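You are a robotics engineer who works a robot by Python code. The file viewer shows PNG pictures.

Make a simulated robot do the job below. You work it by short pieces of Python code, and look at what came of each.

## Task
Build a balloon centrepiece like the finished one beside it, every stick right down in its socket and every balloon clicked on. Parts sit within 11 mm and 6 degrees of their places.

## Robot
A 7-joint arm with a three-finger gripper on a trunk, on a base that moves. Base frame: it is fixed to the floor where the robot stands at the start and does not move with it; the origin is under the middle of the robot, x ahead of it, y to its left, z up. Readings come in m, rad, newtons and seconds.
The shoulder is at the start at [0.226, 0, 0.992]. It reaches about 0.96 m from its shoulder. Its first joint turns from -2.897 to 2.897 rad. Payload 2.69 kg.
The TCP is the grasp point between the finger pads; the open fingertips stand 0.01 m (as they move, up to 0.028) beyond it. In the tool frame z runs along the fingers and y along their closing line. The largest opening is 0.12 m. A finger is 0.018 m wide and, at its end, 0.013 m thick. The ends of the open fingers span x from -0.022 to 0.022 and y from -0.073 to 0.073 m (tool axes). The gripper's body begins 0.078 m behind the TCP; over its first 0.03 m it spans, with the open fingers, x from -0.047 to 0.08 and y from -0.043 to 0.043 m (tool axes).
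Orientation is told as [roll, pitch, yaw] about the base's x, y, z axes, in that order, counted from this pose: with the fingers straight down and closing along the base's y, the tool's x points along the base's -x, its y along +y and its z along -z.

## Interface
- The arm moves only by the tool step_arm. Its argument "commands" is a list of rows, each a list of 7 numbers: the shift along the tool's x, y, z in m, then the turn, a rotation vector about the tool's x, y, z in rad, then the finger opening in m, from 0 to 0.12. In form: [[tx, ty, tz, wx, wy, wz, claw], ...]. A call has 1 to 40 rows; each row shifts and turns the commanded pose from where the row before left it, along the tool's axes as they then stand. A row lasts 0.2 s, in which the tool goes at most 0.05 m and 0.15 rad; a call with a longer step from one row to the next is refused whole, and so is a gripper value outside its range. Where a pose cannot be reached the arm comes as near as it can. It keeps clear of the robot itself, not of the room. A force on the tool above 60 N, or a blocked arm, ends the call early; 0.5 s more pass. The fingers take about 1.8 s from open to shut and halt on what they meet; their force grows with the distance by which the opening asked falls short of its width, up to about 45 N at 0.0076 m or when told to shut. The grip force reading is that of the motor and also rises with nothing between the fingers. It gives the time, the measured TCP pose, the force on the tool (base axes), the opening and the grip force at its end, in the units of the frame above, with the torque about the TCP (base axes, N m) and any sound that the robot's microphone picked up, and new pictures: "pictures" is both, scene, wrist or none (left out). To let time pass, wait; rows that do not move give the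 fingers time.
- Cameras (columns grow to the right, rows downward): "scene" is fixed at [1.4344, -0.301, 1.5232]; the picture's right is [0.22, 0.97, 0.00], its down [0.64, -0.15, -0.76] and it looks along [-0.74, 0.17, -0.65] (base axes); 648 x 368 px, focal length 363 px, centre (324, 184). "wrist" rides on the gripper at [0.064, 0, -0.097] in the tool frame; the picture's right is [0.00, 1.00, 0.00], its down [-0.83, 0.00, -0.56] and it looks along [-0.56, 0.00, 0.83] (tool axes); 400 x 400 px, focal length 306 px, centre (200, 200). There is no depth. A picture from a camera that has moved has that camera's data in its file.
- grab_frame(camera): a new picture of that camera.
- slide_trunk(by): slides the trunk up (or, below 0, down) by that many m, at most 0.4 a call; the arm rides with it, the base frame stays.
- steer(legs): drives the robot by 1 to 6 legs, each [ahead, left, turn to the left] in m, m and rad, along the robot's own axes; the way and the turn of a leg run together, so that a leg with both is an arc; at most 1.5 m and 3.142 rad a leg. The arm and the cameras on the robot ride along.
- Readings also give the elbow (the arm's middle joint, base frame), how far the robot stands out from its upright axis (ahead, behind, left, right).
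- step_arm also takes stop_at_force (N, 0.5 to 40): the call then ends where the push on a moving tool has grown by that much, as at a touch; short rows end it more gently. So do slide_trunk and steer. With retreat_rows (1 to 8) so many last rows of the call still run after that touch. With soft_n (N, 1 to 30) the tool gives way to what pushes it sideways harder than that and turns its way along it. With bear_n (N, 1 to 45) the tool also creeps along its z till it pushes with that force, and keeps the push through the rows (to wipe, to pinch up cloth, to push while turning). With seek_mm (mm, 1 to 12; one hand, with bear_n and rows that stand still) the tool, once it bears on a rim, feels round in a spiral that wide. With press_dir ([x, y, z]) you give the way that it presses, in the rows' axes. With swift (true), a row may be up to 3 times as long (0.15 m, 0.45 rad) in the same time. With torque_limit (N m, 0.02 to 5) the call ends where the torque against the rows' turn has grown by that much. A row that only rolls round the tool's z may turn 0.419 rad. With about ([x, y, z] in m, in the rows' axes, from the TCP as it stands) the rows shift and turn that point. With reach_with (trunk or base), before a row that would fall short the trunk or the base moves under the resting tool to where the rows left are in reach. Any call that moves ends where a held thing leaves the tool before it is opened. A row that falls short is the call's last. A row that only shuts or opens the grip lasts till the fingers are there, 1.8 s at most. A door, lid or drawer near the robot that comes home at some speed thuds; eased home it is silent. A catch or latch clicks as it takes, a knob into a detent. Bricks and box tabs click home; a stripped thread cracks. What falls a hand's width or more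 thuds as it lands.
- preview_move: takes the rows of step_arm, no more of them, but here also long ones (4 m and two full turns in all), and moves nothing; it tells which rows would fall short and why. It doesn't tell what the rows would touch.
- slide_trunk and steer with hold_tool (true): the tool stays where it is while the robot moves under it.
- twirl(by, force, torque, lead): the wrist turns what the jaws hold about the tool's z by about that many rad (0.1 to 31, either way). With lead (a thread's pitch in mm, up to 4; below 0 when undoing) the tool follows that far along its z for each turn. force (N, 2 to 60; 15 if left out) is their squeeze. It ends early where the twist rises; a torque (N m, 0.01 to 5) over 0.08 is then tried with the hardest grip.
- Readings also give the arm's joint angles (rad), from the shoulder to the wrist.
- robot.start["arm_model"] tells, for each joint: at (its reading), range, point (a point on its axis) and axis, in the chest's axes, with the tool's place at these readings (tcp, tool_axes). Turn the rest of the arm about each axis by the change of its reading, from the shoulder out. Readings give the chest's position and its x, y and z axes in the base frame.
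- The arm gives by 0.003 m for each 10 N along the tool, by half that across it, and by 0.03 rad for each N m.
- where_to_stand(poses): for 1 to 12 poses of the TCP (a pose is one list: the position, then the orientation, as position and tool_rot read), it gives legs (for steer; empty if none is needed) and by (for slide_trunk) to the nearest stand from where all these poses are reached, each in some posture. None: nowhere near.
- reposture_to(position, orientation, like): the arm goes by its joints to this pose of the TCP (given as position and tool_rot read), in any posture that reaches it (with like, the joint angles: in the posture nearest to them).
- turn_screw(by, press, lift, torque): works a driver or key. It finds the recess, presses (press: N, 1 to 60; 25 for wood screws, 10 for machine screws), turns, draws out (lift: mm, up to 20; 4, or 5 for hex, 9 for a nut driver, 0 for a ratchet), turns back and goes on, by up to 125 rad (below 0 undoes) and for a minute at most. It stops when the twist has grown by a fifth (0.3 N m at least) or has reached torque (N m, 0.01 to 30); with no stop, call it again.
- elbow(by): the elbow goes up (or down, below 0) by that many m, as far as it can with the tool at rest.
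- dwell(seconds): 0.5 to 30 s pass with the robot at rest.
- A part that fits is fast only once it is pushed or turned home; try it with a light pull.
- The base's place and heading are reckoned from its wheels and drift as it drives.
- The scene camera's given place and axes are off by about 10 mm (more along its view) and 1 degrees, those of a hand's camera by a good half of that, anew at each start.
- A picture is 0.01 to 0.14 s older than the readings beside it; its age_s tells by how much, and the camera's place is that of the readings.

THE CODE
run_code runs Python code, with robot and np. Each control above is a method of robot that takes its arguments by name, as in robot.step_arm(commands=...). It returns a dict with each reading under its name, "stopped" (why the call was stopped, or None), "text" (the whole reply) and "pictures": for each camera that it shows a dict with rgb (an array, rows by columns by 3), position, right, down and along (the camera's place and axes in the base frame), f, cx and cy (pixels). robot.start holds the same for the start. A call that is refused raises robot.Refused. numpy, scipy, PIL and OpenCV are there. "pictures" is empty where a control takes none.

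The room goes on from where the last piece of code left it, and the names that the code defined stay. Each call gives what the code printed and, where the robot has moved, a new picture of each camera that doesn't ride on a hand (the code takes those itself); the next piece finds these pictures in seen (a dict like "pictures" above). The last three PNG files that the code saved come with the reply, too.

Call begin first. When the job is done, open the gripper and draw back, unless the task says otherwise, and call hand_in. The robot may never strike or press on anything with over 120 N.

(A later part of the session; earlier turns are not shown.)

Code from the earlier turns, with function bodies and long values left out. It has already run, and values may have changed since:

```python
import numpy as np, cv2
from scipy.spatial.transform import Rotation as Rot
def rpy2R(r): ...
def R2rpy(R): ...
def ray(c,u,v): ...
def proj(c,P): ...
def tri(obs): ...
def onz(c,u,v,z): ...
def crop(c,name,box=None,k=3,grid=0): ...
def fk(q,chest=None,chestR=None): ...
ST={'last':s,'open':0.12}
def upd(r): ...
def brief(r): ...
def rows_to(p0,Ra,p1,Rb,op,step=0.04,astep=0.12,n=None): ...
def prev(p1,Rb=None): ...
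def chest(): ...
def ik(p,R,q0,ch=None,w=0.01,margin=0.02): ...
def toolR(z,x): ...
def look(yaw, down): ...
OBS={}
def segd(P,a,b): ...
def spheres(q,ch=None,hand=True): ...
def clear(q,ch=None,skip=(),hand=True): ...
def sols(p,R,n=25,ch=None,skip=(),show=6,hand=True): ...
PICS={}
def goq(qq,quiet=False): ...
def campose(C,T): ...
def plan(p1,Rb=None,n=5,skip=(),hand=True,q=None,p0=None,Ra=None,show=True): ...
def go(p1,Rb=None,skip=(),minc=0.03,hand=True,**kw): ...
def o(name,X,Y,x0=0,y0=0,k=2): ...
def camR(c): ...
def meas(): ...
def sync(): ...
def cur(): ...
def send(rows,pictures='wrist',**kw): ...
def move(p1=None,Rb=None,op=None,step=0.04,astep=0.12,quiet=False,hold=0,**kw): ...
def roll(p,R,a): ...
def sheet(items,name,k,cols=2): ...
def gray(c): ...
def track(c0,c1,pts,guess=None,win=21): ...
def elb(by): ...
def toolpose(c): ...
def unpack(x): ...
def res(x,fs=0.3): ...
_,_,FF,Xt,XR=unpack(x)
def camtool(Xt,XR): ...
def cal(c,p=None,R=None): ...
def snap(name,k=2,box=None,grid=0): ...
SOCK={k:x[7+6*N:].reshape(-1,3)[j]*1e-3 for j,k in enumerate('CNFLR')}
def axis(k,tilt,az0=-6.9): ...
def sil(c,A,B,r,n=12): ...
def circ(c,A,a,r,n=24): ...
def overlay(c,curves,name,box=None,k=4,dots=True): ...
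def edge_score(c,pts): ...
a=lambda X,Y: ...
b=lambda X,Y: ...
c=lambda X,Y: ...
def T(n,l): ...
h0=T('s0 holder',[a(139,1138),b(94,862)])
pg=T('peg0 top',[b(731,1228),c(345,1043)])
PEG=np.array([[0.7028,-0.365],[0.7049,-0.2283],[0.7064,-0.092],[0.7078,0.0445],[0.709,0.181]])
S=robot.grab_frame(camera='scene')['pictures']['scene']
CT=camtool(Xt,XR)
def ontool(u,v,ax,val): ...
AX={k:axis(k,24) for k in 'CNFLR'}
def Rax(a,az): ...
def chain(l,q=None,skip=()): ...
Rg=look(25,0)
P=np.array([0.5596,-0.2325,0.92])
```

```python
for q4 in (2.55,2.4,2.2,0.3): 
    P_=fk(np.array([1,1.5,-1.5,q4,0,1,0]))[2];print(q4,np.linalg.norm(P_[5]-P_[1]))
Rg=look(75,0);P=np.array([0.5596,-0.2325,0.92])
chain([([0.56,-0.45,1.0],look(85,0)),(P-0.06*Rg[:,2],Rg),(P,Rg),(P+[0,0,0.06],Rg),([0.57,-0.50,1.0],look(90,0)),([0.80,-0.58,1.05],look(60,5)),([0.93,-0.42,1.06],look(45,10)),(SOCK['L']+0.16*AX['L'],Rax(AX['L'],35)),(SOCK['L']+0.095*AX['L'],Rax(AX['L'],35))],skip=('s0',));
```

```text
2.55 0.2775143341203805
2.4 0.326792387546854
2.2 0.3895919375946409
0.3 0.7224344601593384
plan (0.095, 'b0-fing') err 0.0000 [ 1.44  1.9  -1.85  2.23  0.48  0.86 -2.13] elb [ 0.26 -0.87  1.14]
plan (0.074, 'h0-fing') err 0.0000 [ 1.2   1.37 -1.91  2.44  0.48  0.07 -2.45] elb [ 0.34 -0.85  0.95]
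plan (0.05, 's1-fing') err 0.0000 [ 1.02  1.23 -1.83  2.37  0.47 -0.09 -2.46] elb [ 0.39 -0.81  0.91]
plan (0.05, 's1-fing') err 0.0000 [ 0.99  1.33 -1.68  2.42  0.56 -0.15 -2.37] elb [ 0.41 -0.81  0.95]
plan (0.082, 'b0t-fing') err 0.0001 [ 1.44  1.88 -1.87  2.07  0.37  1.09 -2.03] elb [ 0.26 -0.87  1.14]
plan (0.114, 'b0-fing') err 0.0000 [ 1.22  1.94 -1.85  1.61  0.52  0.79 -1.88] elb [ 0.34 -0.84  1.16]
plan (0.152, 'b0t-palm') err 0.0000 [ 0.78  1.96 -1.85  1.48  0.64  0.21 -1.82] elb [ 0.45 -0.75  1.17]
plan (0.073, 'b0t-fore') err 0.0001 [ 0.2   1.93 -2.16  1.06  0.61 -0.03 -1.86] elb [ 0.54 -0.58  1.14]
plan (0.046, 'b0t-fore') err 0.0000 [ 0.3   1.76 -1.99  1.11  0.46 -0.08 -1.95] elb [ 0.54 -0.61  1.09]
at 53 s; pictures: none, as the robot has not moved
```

```python
ST['cp']+=np.array([0.0015,0.0015,0.0015])
r=go([0.56,-0.45,1.0],look(85,0),op=0.035)
r=go(P-0.06*Rg[:,2],Rg,skip=('s0',),hold=2)
c=snap('p0',0)
def stick_ov(c,name,A,B,r=0.0048,box=None,k=2,extra=[]): return overlay(c,sil(c,np.array(A),np.array(B),r,30)+extra,name,box,k)
stick_ov(c,'a.png',[0.5596,-0.2322,0.8285],[0.5593,-0.2335,0.988],k=3);print(c['tp'],ST['cp'])
```

```text
plan (0.096, 'b0-fing') err 0.0000 [ 1.44  1.89 -1.85  2.23  0.48  0.86 -2.13] elb [ 0.26 -0.87  1.14]
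t 54.8 p [0.5617, -0.4503, 1.0003] rot [-1.583, 1.569, 3.037] F [-0.4, -0.2, -0.6] T [-0.02, 0.02, 0.04] op 0.0348 g 0.0 
   q [1.464, 1.824, -1.813, 2.231, 0.393, 0.831, -2.042] elb [0.261, -0.8786, 1.1167] trunk [-0.613, 0.0] stop None {}
   err mm/mrad [array([ 1.7, -0.3,  0.3]), array([ 0.2,  1.8, -5.1]), array([ 2.3, -1. , -0.1])]
plan (0.074, 'h0-fing') err 0.0000 [ 1.21  1.35 -1.91  2.44  0.34  0.06 -2.31] elb [ 0.34 -0.85  0.95]
t 56.2 p [0.5464, -0.2885, 0.9205] rot [-2.364, 1.564, 2.088] F [0.2, -0.6, 0.6] T [0.0, -0.01, -0.01] op 0.0348 g 0.0 
   q [1.199, 1.36, -1.894, 2.438, 0.368, 0.065, -2.318] elb [0.3455, -0.8521, 0.9485] trunk [-0.613, 0.0] stop None {}
   err mm/mrad [array([2.3, 2. , 0.5]), array([5.9, 3.4, 1.4]), array([2.6, 1.3, 0.6])]
[ 0.5466 -0.2889  0.9205] [ 0.5441 -0.2905  0.92  ]
at 56 s; pictures: scene, a.png
```

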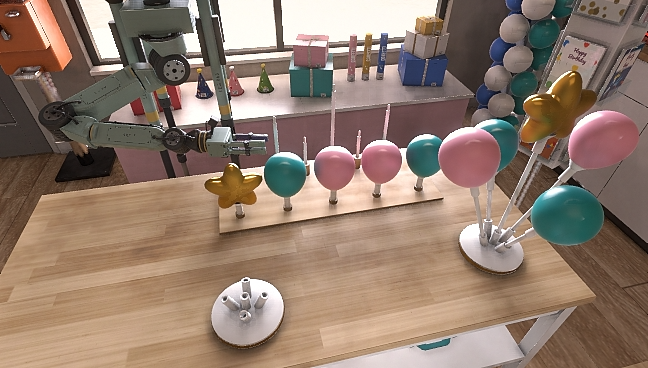

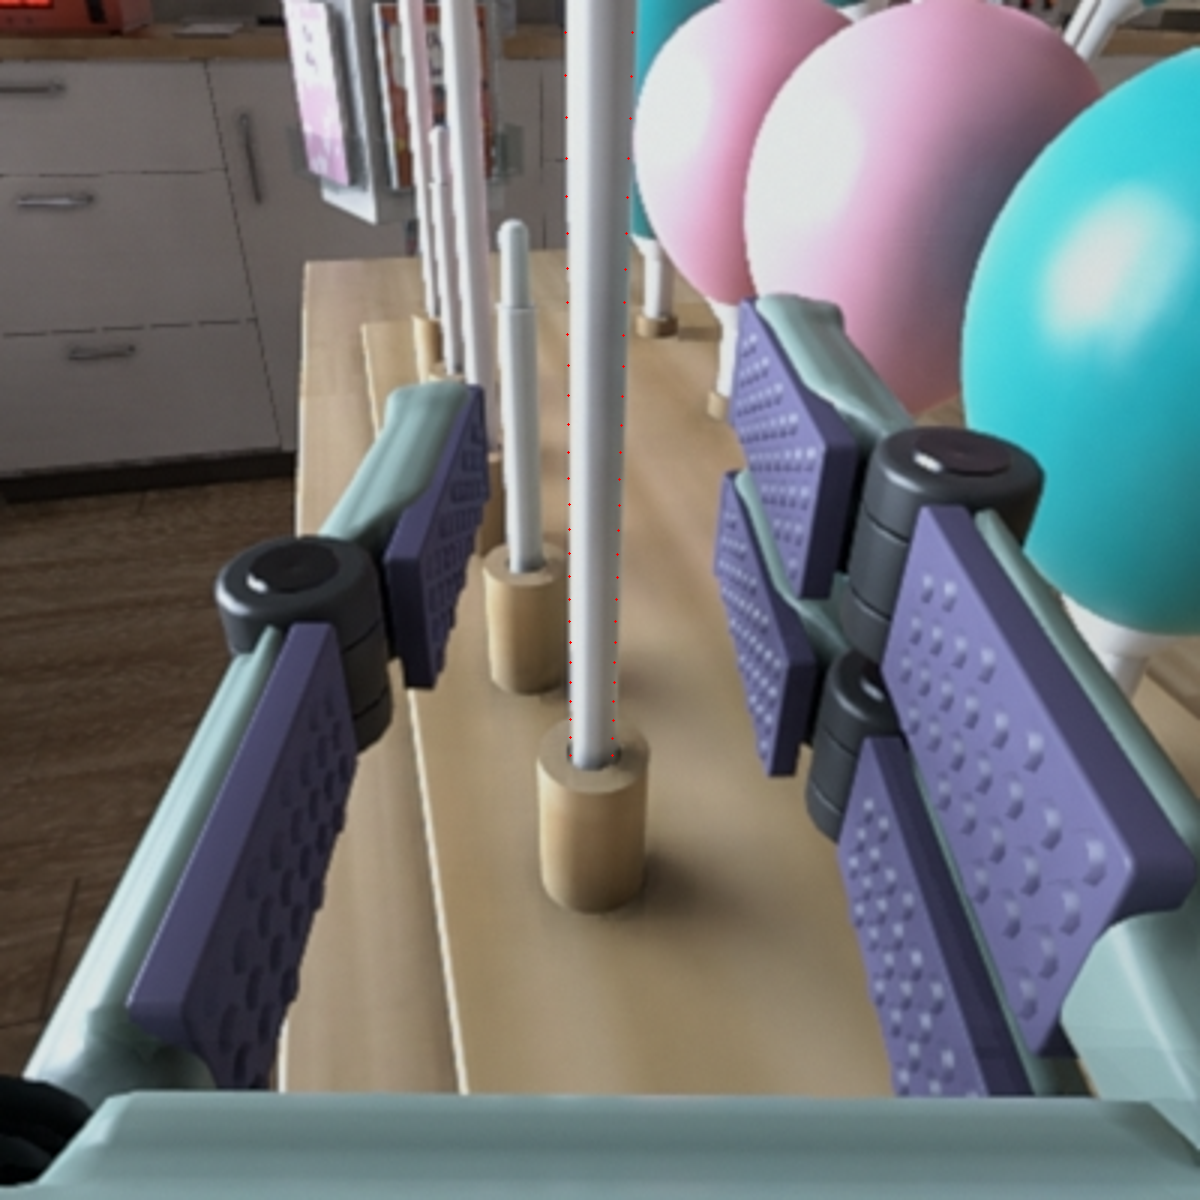

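```python
def here():
    c=dict(robot.grab_frame(camera='wrist')['pictures']['wrist']);c['tcp'],c['R']=meas();return toolpose(c)
def sync(): ST['cp'],ST['cR']=here()
sync()
P=np.array([0.5597,-0.2328,0.92])
r=move(P-0.008*Rg[:,2],Rg,step=0.015,hold=2,stop_at_force=6)
c=snap('p1',0);print(c['tR'].T@(P-c['tp']))
stick_ov(c,'a.png',[0.5596,-0.2322,0.8285],[0.5593,-0.2335,0.988],r=0.005,k=3);
```

```text
t 58.8 p [0.5582, -0.241, 0.9215] rot [-0.622, 1.564, -2.455] F [0.4, -0.5, 0.0] T [-0.01, -0.01, 0.0] op 0.0348 g 0.1 
   q [1.042, 1.281, -1.834, 2.391, 0.346, -0.066, -2.3] elb [0.3903, -0.8139, 0.9216] trunk [-0.613, 0.0] stop None {}
   err mm/mrad [array([ 0.6, -0.5,  1.5]), array([-4.3,  5.3, -0.4]), array([ 1.1, -2. ,  0.7])]
[-0.001  -0.0011  0.009 ]
at 59 s; pictures: scene, a.png
```

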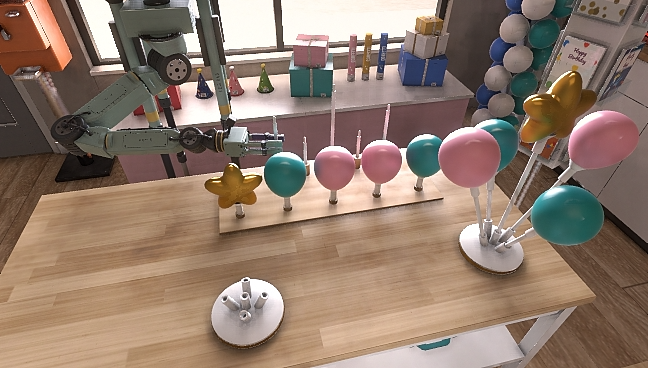

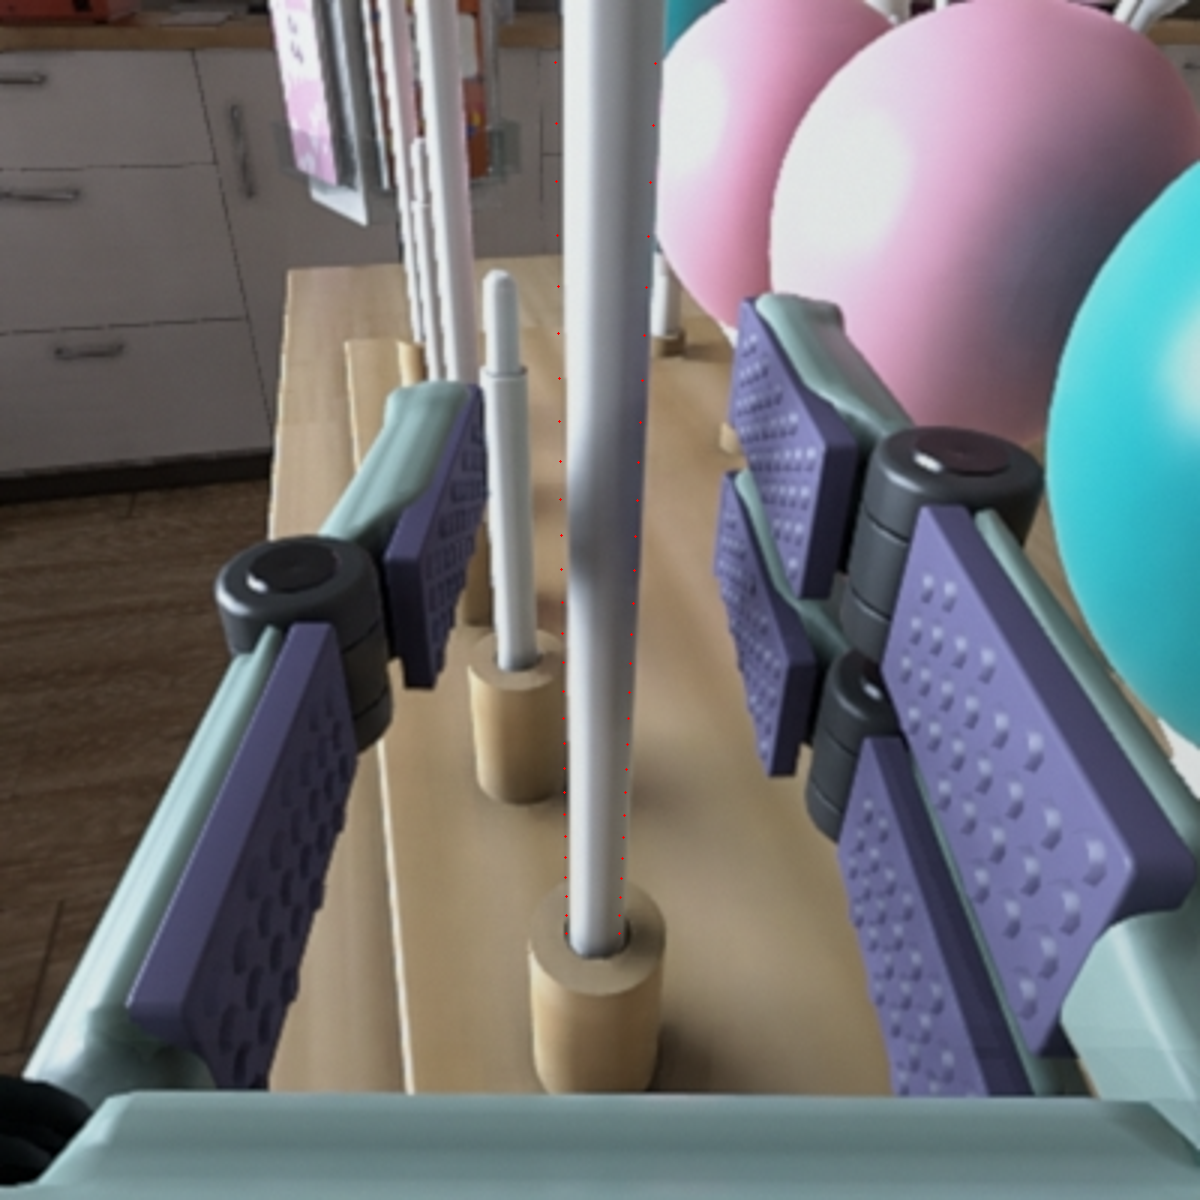

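```python
r=move(op=0.014,quiet=True)
r=move(op=0.004,hold=3)
c=snap('p2',0);print(c['tp'])
p,R=cur()
r=move(p+[0,0,0.065],R,step=0.01,hold=2,stop_at_force=10)
c=snap('p3',3);print(c['tp'])
```

```text
t 61.0 p [0.5588, -0.2424, 0.9211] rot [-0.526, 1.565, -2.357] F [-0.7, 0.1, -0.3] T [0.01, -0.03, -0.02] op 0.0091 g 32.4 
   q [1.044, 1.279, -1.834, 2.391, 0.344, -0.068, -2.302] elb [0.3889, -0.8144, 0.9173] trunk [-0.613, 0.0] stop None {}
   err mm/mrad [array([ 1.2, -1.9,  1.1]), array([-4.1,  4.1,  1.6]), array([ 0.2, -0.6,  0.3])]
[ 0.5583 -0.2418  0.9207]
t 64.2 p [0.5557, -0.2438, 0.9862] rot [-0.025, 1.566, -1.859] F [-1.1, -0.7, -0.5] T [-0.01, -0.01, 0.02] op 0.0091 g 32.0 
   q [1.025, 1.389, -1.665, 2.45, 0.525, -0.131, -2.288] elb [0.3998, -0.8186, 0.9646] trunk [-0.613, 0.0] stop None {}
   err mm/mrad [array([-1.9, -3.3,  1.2]), array([-4.6,  1.4, -1.4]), array([-1. , -3.5, -0.3])]
[ 0.5561 -0.2439  0.9854]
at 64 s; pictures: scene, p3.png
```

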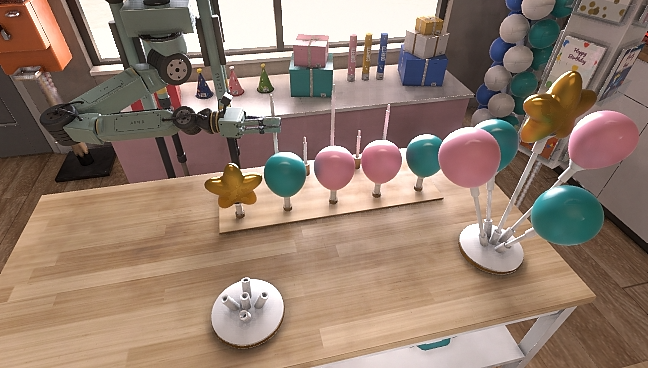

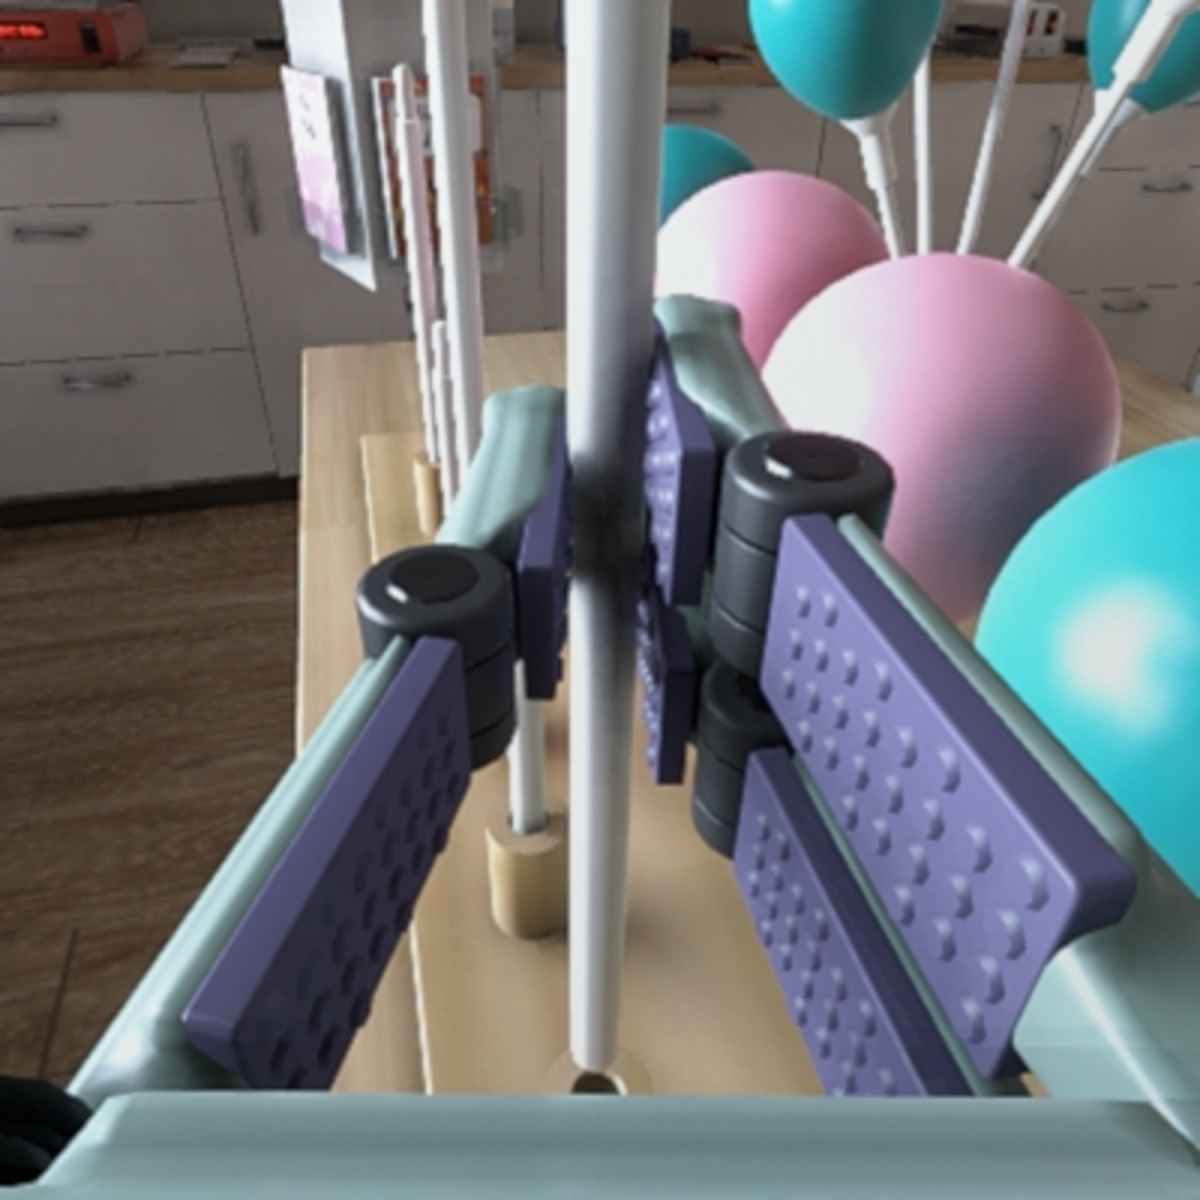

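```python
c=PICS['p2'];tb=c['tR'].T@(np.array([0.5597,-0.2318,0.788])-c['tp']);tt=c['tR'].T@(np.array([0.5593,-0.2338,0.988])-c['tp']);print(tb,tt)
def edges(c,v,u0,u1):
    g=c['rgb'][v-1:v+2,u0:u1].astype(float).mean(0);d=np.linalg.norm(np.diff(g,axis=0),axis=1)
    return [(round(u0+1+i+0.5*(d[i-1]-d[i+1])/(d[i-1]-2*d[i]+d[i+1]),2),int(d[i])) for i in range(1,len(d)-1) if d[i]>d[i-1] and d[i]>=d[i+1] and d[i]>12]
c=PICS['p3']
for v in (10,50,280,300,320,340): print(v,edges(c,v,180,230))
cc=dict(CT);cc['rgb']=c['rgb'];a_=(tt-tb)/np.linalg.norm(tt-tb)
overlay(cc,sil(cc,tb,tt,0.005,60)+[circ(cc,tb,a_,0.005)],'a.png',(160,270,240,380),10);
```

```text
[-0.1326 -0.001   0.0107] [ 0.0673 -0.0012  0.0076]
10 [(np.float64(188.26), 134), (np.float64(199.6), 28), (np.float64(220.95), 13), (np.float64(223.25), 96)]
50 [(np.float64(188.92), 135), (np.float64(199.15), 30), (np.float64(209.19), 12), (np.float64(220.34), 38), (np.float64(221.57), 36)]
280 [(np.float64(186.25), 15), (np.float64(189.9), 138), (np.float64(196.57), 39), (np.float64(200.93), 16), (np.float64(202.62), 17), (np.float64(209.23), 40)]
300 [(np.float64(189.87), 151), (np.float64(196.19), 47), (np.float64(201.59), 18), (np.float64(207.83), 16)]
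320 [(np.float64(189.94), 124), (np.float64(196.04), 50), (np.float64(200.88), 20), (np.float64(207.81), 12)]
340 [(np.float64(190.02), 96), (np.float64(195.79), 46), (np.float64(200.6), 19), (np.float64(205.98), 22)]
at 64 s; pictures: a.png
```

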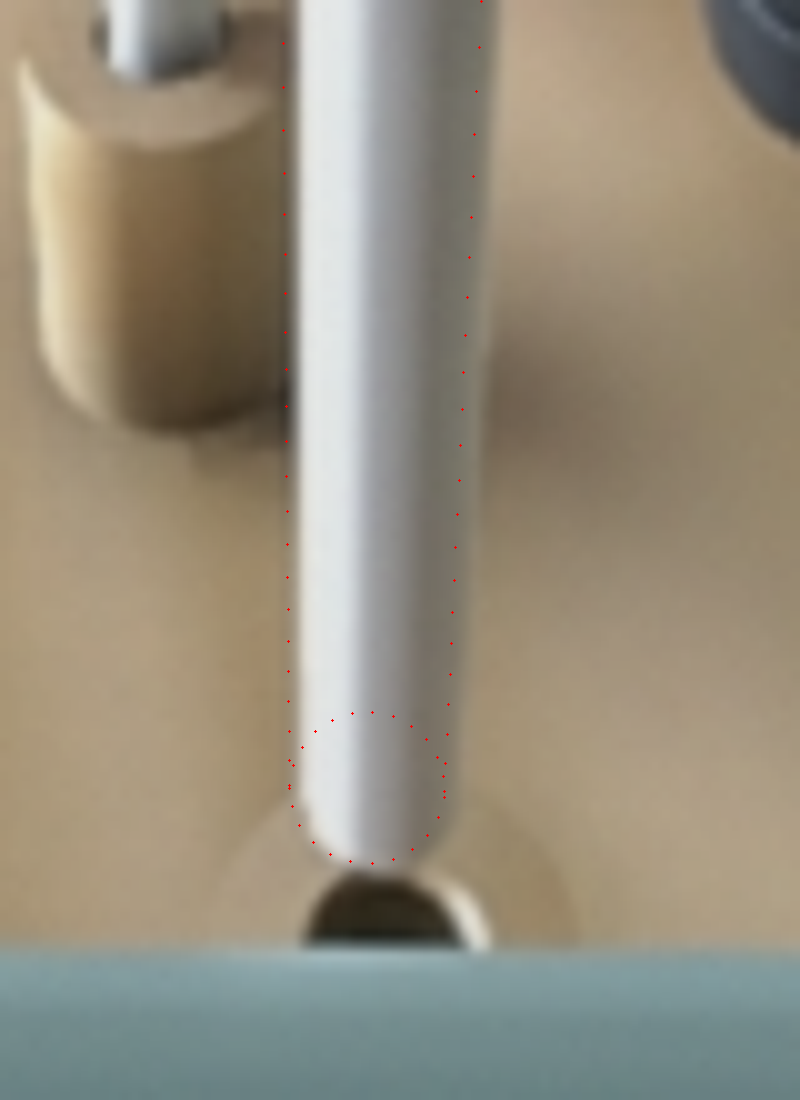

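```python
del OBS['s0']
TIP=np.array([-0.1326,-0.0002,0.0103]);SAX=np.array([1,0,-0.012]);SAX/=np.linalg.norm(SAX)
def alignR(k,az,sax):
    R=Rax(AX[k],az);v=np.cross(sax,[1,0,0]);return R@Rot.from_rotvec(v/max(np.linalg.norm(v),1e-9)*np.arcsin(np.linalg.norm(v))).as_matrix()
RL=alignR('L',35,SAX);print(RL@SAX,AX['L'])
def tcp_for(Pw,R,tip): return Pw-R@tip
for p,R in [([0.56,-0.30,1.01],look(82,0)),([0.57,-0.50,1.02],look(90,0)),([0.80,-0.58,1.06],look(60,5)),([0.93,-0.42,1.07],look(45,10)),(tcp_for(SOCK['L']+0.03*AX['L'],RL,TIP),RL)]:
    r=go(p,R,quiet=True)
    if r is None or r['stopped']: break
brief(r)
```

```text
[0.0489 0.4038 0.9135] [0.0489 0.4038 0.9135]
plan (0.083, 'b1-fing') err 0.0000 [ 1.16  1.68 -1.69  2.38  0.57  0.29 -2.17] elb [ 0.36 -0.85  1.07]
plan (0.093, 'b0t-fing') err 0.0000 [ 1.47  1.89 -1.81  2.07  0.38  1.09 -1.98] elb [ 0.26 -0.87  1.14]
plan (0.127, 'b0-fing') err 0.0000 [ 1.23  1.94 -1.83  1.6   0.5   0.79 -1.84] elb [ 0.33 -0.84  1.16]
plan (0.158, 'b0t-palm') err 0.0000 [ 0.79  1.97 -1.83  1.48  0.54  0.21 -1.72] elb [ 0.45 -0.75  1.17]
plan (0.079, 'b0t-fore') err 0.0001 [ 0.2   1.97 -2.19  1.1   0.48 -0.03 -1.69] elb [ 0.53 -0.58  1.16]
t 72.3 p [1.01, -0.2666, 1.0002] rot [0.771, 1.137, -1.718] F [1.1, -1.0, 0.0] T [-0.01, 0.0, -0.03] op 0.0089 g 32.3 
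   q [0.211, 1.984, -2.197, 1.121, 0.436, -0.04, -1.63] elb [0.5285, -0.5829, 1.1627] trunk [-0.613, 0.0] stop None {}
at 72 s; pictures: scene
```

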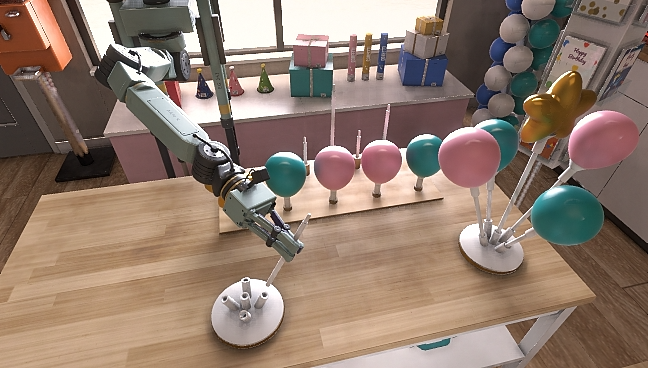

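```python
def scene(name,box,k=6):
    c=dict(robot.grab_frame(camera='scene')['pictures']['scene']);PICS[name]=c;crop(c,name+'.png',box,k);return c
def sockov(c,name,box=(130,250,270,380),k=8,extra=[]):
    return overlay(c,[circ(c,SOCK[kk],AX[kk],0.0095,36) for kk in SOCK]+extra,name,box,k)
def status(k,tip):
    p,R=here();d=p+R@tip-SOCK[k];h=d@AX[k];print('tip above mouth %.1f mm, off (tool y,z)'%(h*1000),np.round((R.T@(d-h*AX[k]))[1:]*1000,1),'axis err mrad',np.round(R.T@np.cross(R@SAX,AX[k])*1000,1))
sync()
r=move(tcp_for(SOCK['L']+0.006*AX['L'],RL,TIP),RL,step=0.008,hold=3,stop_at_force=5)
status('L',TIP)
c=snap('i0',2);sockov(c,'a.png',(130,270,300,380),7,[circ(c,c['tp']+c['tR']@TIP,AX['L'],0.005)]);scene('sc',(205,240,315,350),8);
```

```text
t 74.1 p [1.0125, -0.2753, 0.9773] rot [0.775, 1.146, -1.715] F [-0.6, -0.2, 0.3] T [0.0, -0.04, -0.03] op 0.0089 g 32.8 
   q [0.25, 1.909, -2.128, 1.126, 0.375, -0.061, -1.662] elb [0.5338, -0.5929, 1.1399] trunk [-0.613, 0.0] stop None {}
   err mm/mrad [array([0.5, 0.3, 0.4]), array([ 2.6, -0.1, -2.6]), array([ 1. ,  1.4, -0.2])]
tip above mouth 6.4 mm, off (tool y,z) [-0.4  1. ] axis err mrad [-0.   0.  -2.1]
at 74 s; pictures: scene, i0.png, a.png, sc.png
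```

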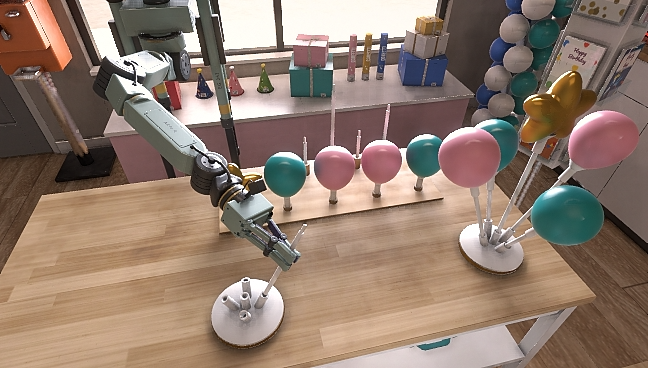

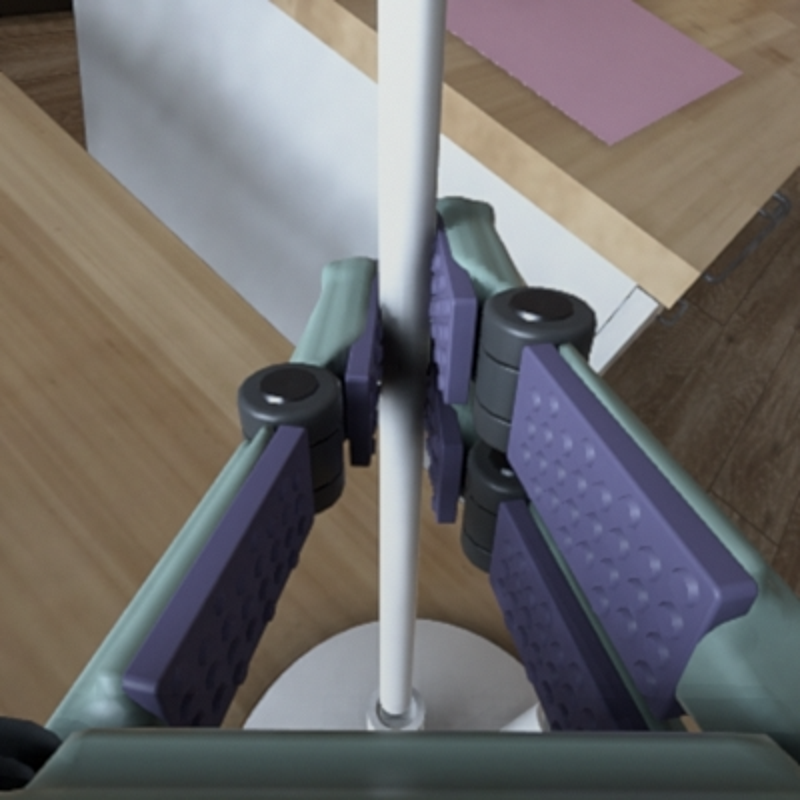

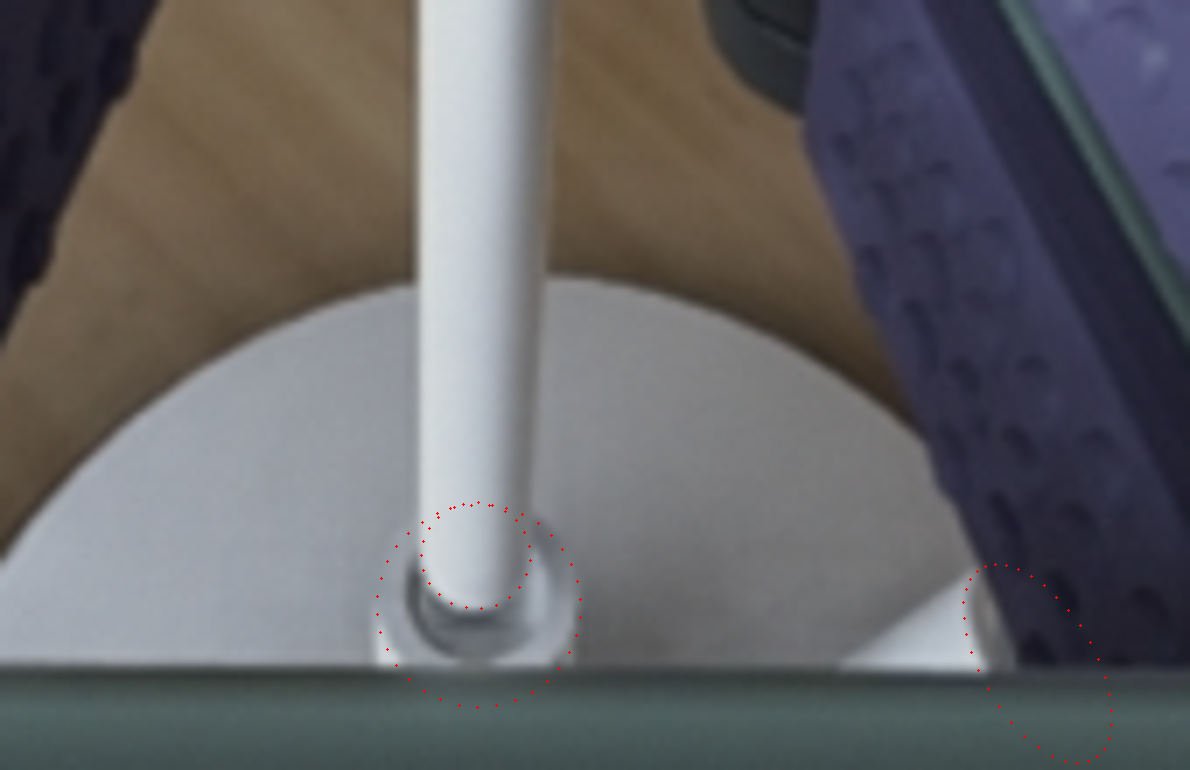

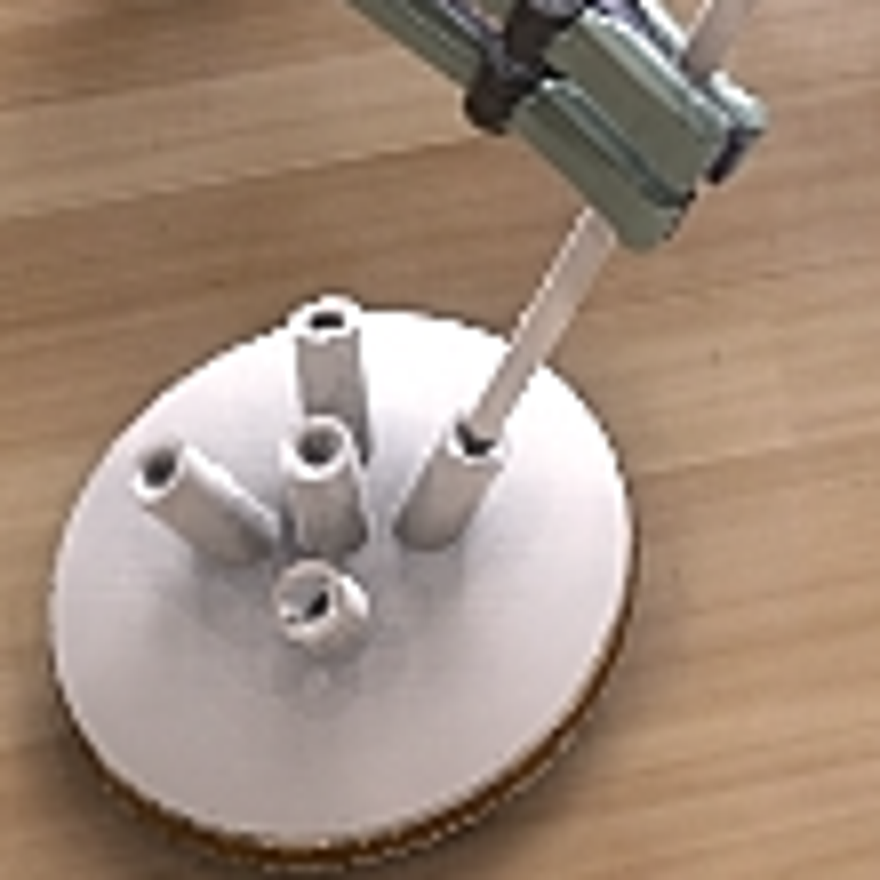

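```python
def extra(r):
    return [l for l in r['text'].split('\n') if not any(l.startswith(k) for k in('time','position','tool_rot','force:','wrist_torque','opening','grip_force','joint','elbow','trunk','robot x','stands','chest'))]
def push(k,tip,d,lat=(0,0),F=6,step=0.002,ref=None):
    p,R=cur();v=-d*AX[k]+R@np.array([0,lat[0],lat[1]])
    r=move(p+v,R,step=step,hold=3,stop_at_force=F,quiet=True)
    p,R=here();dd=p+R@tip-(SOCK[k] if ref is None else ref);h=dd@AX[k]
    print('h %.1f'%(h*1000),'off',np.round((R.T@(dd-h*AX[k]))[1:]*1000,1),'Ftool',np.round(R.T@r['force'],1),'T',np.round(R.T@r['wrist_torque'],2),'op',r['opening'],r['stopped'],extra(r))
    return r,h
r,h=push('L',TIP,0.006,(0.0003,-0.0008))
for i in range(4):
    if r['stopped']: break
    r,h=push('L',TIP,0.006)
c=snap('i1',0);sockov(c,'a.png',(130,250,300,380),6)
```

```text
h -0.6 off [ 0.3 -0.6] Ftool [-0.1  0.1 -0.3] T [-0.   -0.03  0.04] op 0.0089 None ['mean force: [-0.14, 0.04, -0.52]']
h -7.2 off [ 0.4 -0.4] Ftool [-1.  -1.5  2.3] T [-0.02  0.22  0.18] op 0.0089 None ['mean force: [0.57, 1.9, -1.53]']
h -13.0 off [-0.1  0.6] Ftool [ 0.2 -0.9  1.4] T [0.05 0.17 0.17] op 0.0089 None ['mean force: [-0.15, 2.09, -0.6]']
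h -18.3 off [-0.1  0.6] Ftool [ 0.4 -1.4  1.6] T [0.05 0.18 0.16] op 0.0089 None ['mean force: [0.92, 1.89, -0.53]']
h -25.6 off [-0.7  0.5] Ftool [-1.9 -1.5  2.6] T [0.04 0.19 0.18] op 0.0089 None ['mean force: [0.07, 1.22, -0.3]']
at 83 s; pictures: scene, a.png
```

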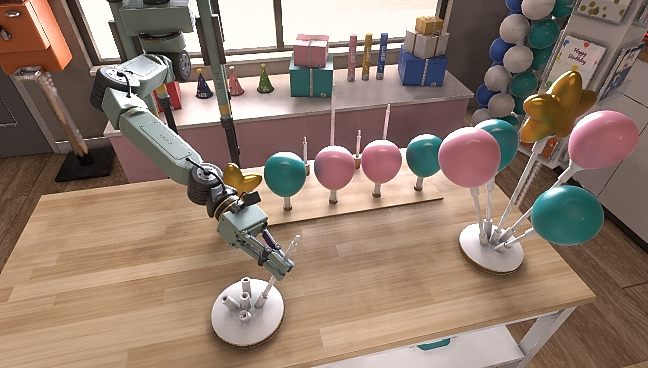

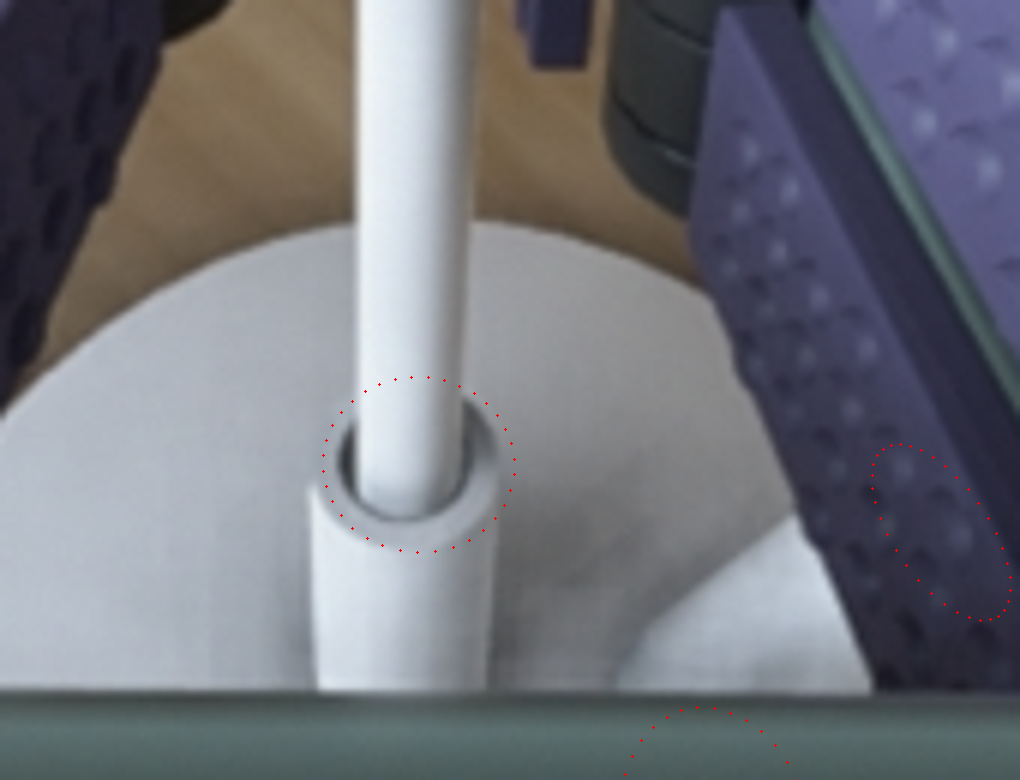

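```python
r,h=push('L',TIP,0.004,(-0.0005,0.0006))
for i in range(4):
    if r['stopped']: break
    r,h=push('L',TIP,0.004,F=8)
c=snap('i1',0);sockov(c,'a.png',(130,250,300,380),6)
```

```text
h -27.6 off [-0.6  0.6] Ftool [-0.6  0.4  0.9] T [0.05 0.18 0.04] op 0.0089 None ['mean force: [0.58, 1.35, -0.46]']
h -32.7 off [-0.4  0.6] Ftool [-0.3 -0.6  1.5] T [-0.02  0.14  0.12] op 0.0089 None ['mean force: [0.32, 1.58, -0.63]']
h -34.0 off [-0.2  0.4] Ftool [ 3.3 -1.8  1.3] T [0.01 0.19 0.06] op 0.0089 None ['mean force: [1.0, 2.61, 1.55]']
h -34.3 off [0.  0.6] Ftool [ 9.5 -0.4  2.4] T [ 0.    0.28 -0.01] op 0.0089 None ['mean force: [2.42, 5.03, 7.67]']
h -34.8 off [-0.6  1.6] Ftool [14.4 -0.1  2. ] T [-0.01  0.31  0.06] op 0.0089 None ['mean force: [2.0, 6.98, 12.95]']
at 90 s; pictures: scene, a.png
```

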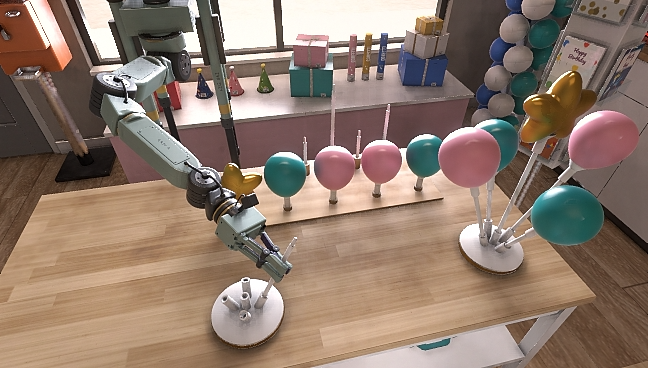

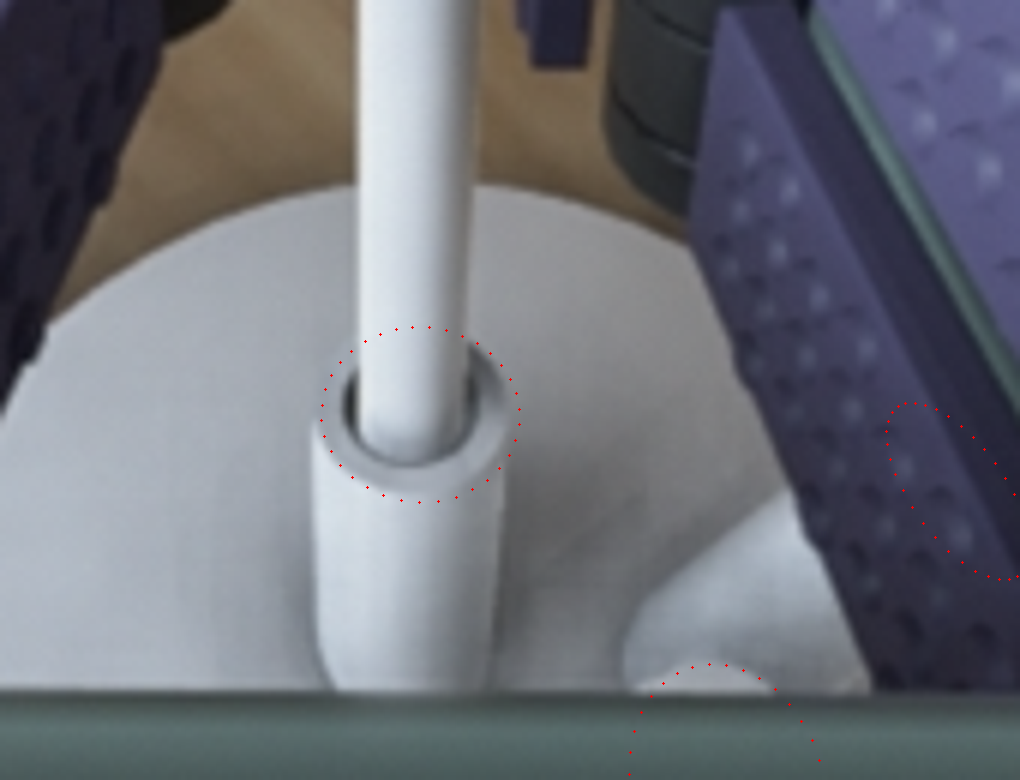

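```python
r,h=push('L',TIP,-0.007,F=20)
r=move(op=0.03,hold=2)
sync();p,R=cur()
r=move(p-0.07*R[:,2],R,step=0.02,hold=2,stop_at_force=6)
c=snap('i2',0)
def full_ov(c,name,sticks,k=3,box=None,extra=[]):
    cur_=[circ(c,SOCK[kk],AX[kk],0.0095,30) for kk in SOCK]
    for kk,L in sticks.items(): cur_+=sil(c,SOCK[kk],SOCK[kk]+L*AX[kk],0.005,30)+sil(c,SOCK[kk]+L*AX[kk],SOCK[kk]+(L+0.02)*AX[kk],0.0035,5)
    return overlay(c,cur_+extra,name,box,k)
full_ov(c,'a.png',{'L':0.165});
```

```text
h -34.3 off [-0.3  0.9] Ftool [ 6.  -1.1  2. ] T [0.01 0.28 0.13] op 0.0089 None ['mean force: [1.0, 3.77, 3.97]']
t 93.5 p [1.0092, -0.291, 0.9397] rot [0.784, 1.149, -1.701] F [0.3, 0.2, -0.4] T [0.04, -0.02, 0.04] op 0.0301 g 0.2 
   q [0.316, 1.803, -2.033, 1.154, 0.267, -0.086, -1.702] elb [0.5408, -0.6208, 1.1046] trunk [-0.613, 0.0] stop None {}
   err mm/mrad [array([-0.4,  2. ,  2.1]), array([ 5.1, -4.2,  3.2]), array([0.5, 0.7, 2.7])]
t 96.8 p [0.9554, -0.333, 0.9567] rot [0.788, 1.148, -1.701] F [-0.3, 0.4, -0.2] T [-0.01, 0.04, 0.02] op 0.0301 g 0.1 
   q [0.536, 1.866, -1.944, 1.471, 0.222, -0.188, -1.691] elb [0.5068, -0.6892, 1.1269] trunk [-0.613, 0.0] stop None {}
   err mm/mrad [array([ 0.6, -3. , -3.7]), array([ 0.1, -1.7, -3. ]), array([ 1.1, -3.7, -2.8])]
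at 97 s; pictures: scene, a.png
```

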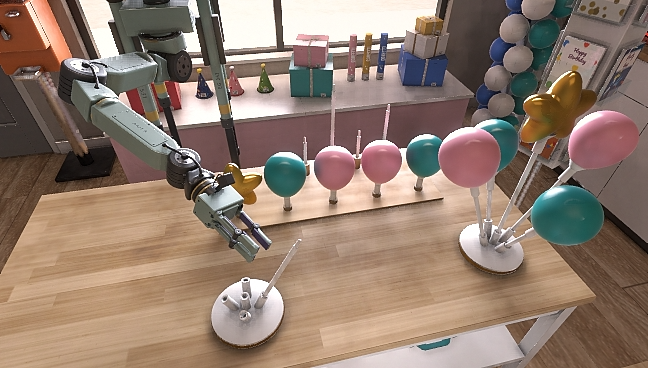

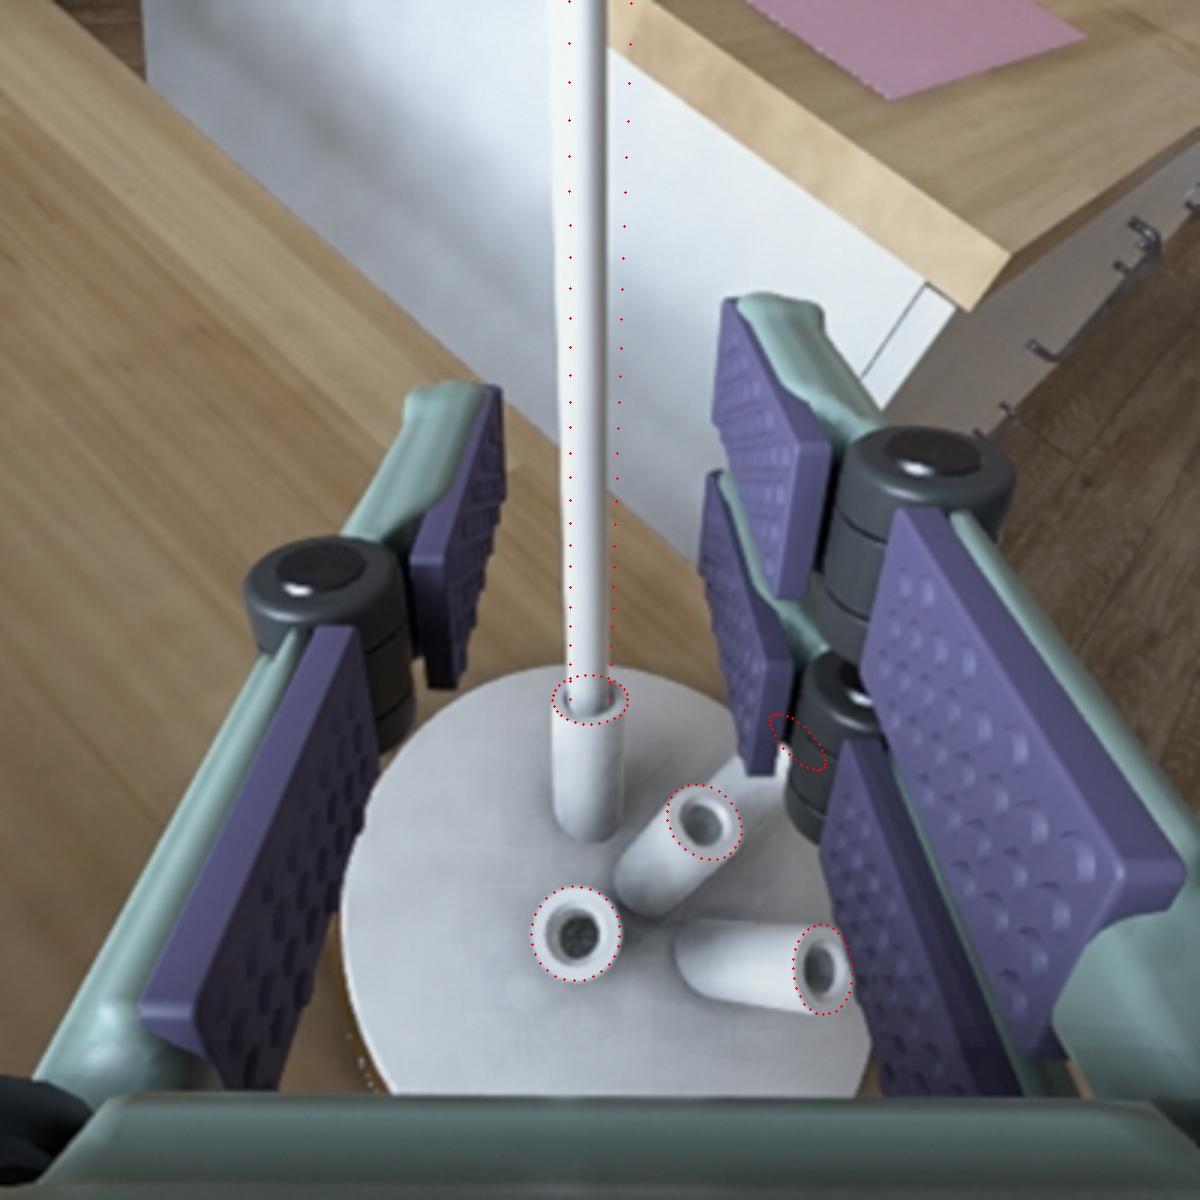

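```python
OBS['L']=(SOCK['L'],SOCK['L']+0.185*AX['L'],0.008)
def path(l,skip=(),minc=0.025,**kw):
    for p,R in l:
        r=go(p,R,quiet=True,skip=skip,minc=minc,**kw)
        if r is None or r['stopped']:
            print('PATH ENDED',r and r['stopped']);return None
    brief(r);return r
Rg=look(60,0);P=np.array([0.5606,-0.1472,0.889])
l=[([0.90,-0.42,1.06],look(45,10)),([0.78,-0.56,1.06],look(65,5)),([0.58,-0.46,1.02],look(88,0)),([0.555,-0.28,0.98],look(78,0)),(P-0.06*Rg[:,2],Rg)]
chain(l,skip=('s1',));print()
r=path(l,skip=('s1',),minc=0.012)
c=snap('p0',0);stick_ov(c,'a.png',[0.5609,-0.1468,0.8285],[0.5602,-0.1478,0.909],r=0.005,k=3);
```

```text
plan (0.061, 'L-fing') err 0.0000 [ 0.88  1.91 -1.74  1.62  0.33  0.12 -1.58] elb [ 0.43 -0.78  1.15]
plan (0.142, 'b0t-palm') err 0.0000 [ 1.25  1.82 -1.69  1.63  0.25  0.8  -1.67] elb [ 0.33 -0.86  1.12]
plan (0.102, 'b0t-fing') err 0.0000 [ 1.44  1.71 -1.7   2.13  0.2   0.89 -1.8 ] elb [ 0.27 -0.88  1.08]
plan (0.083, 'b0t-fing') err 0.0000 [ 1.13  1.48 -1.73  2.43  0.19  0.08 -1.94] elb [ 0.37 -0.85  1.  ]
plan (0.0, 'table-elbow') err 0.0000 [ 0.99  0.93 -1.99  2.5  -0.21 -0.55 -2.14] elb [ 0.37 -0.75  0.81]

plan (0.066, 'L-fing') err 0.0000 [ 0.88  1.91 -1.74  1.62  0.33  0.12 -1.58] elb [ 0.43 -0.78  1.15]
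plan (0.145, 'b0t-palm') err 0.0000 [ 1.25  1.8  -1.68  1.63  0.22  0.8  -1.65] elb [ 0.33 -0.86  1.12]
plan (0.102, 'b0t-fing') err 0.0000 [ 1.44  1.71 -1.7   2.13  0.21  0.89 -1.8 ] elb [ 0.27 -0.88  1.08]
plan (0.084, 'b0t-fing') err 0.0000 [ 1.13  1.48 -1.72  2.42  0.19  0.08 -1.93] elb [ 0.37 -0.85  1.  ]
plan (-0.001, 'table-elbow') err 0.0000 [ 0.99  0.94 -1.99  2.51 -0.2  -0.55 -2.14] elb [ 0.37 -0.75  0.81]
NOT MOVED every row is in reach
PATH ENDED None
at 103 s; pictures: scene, a.png
```

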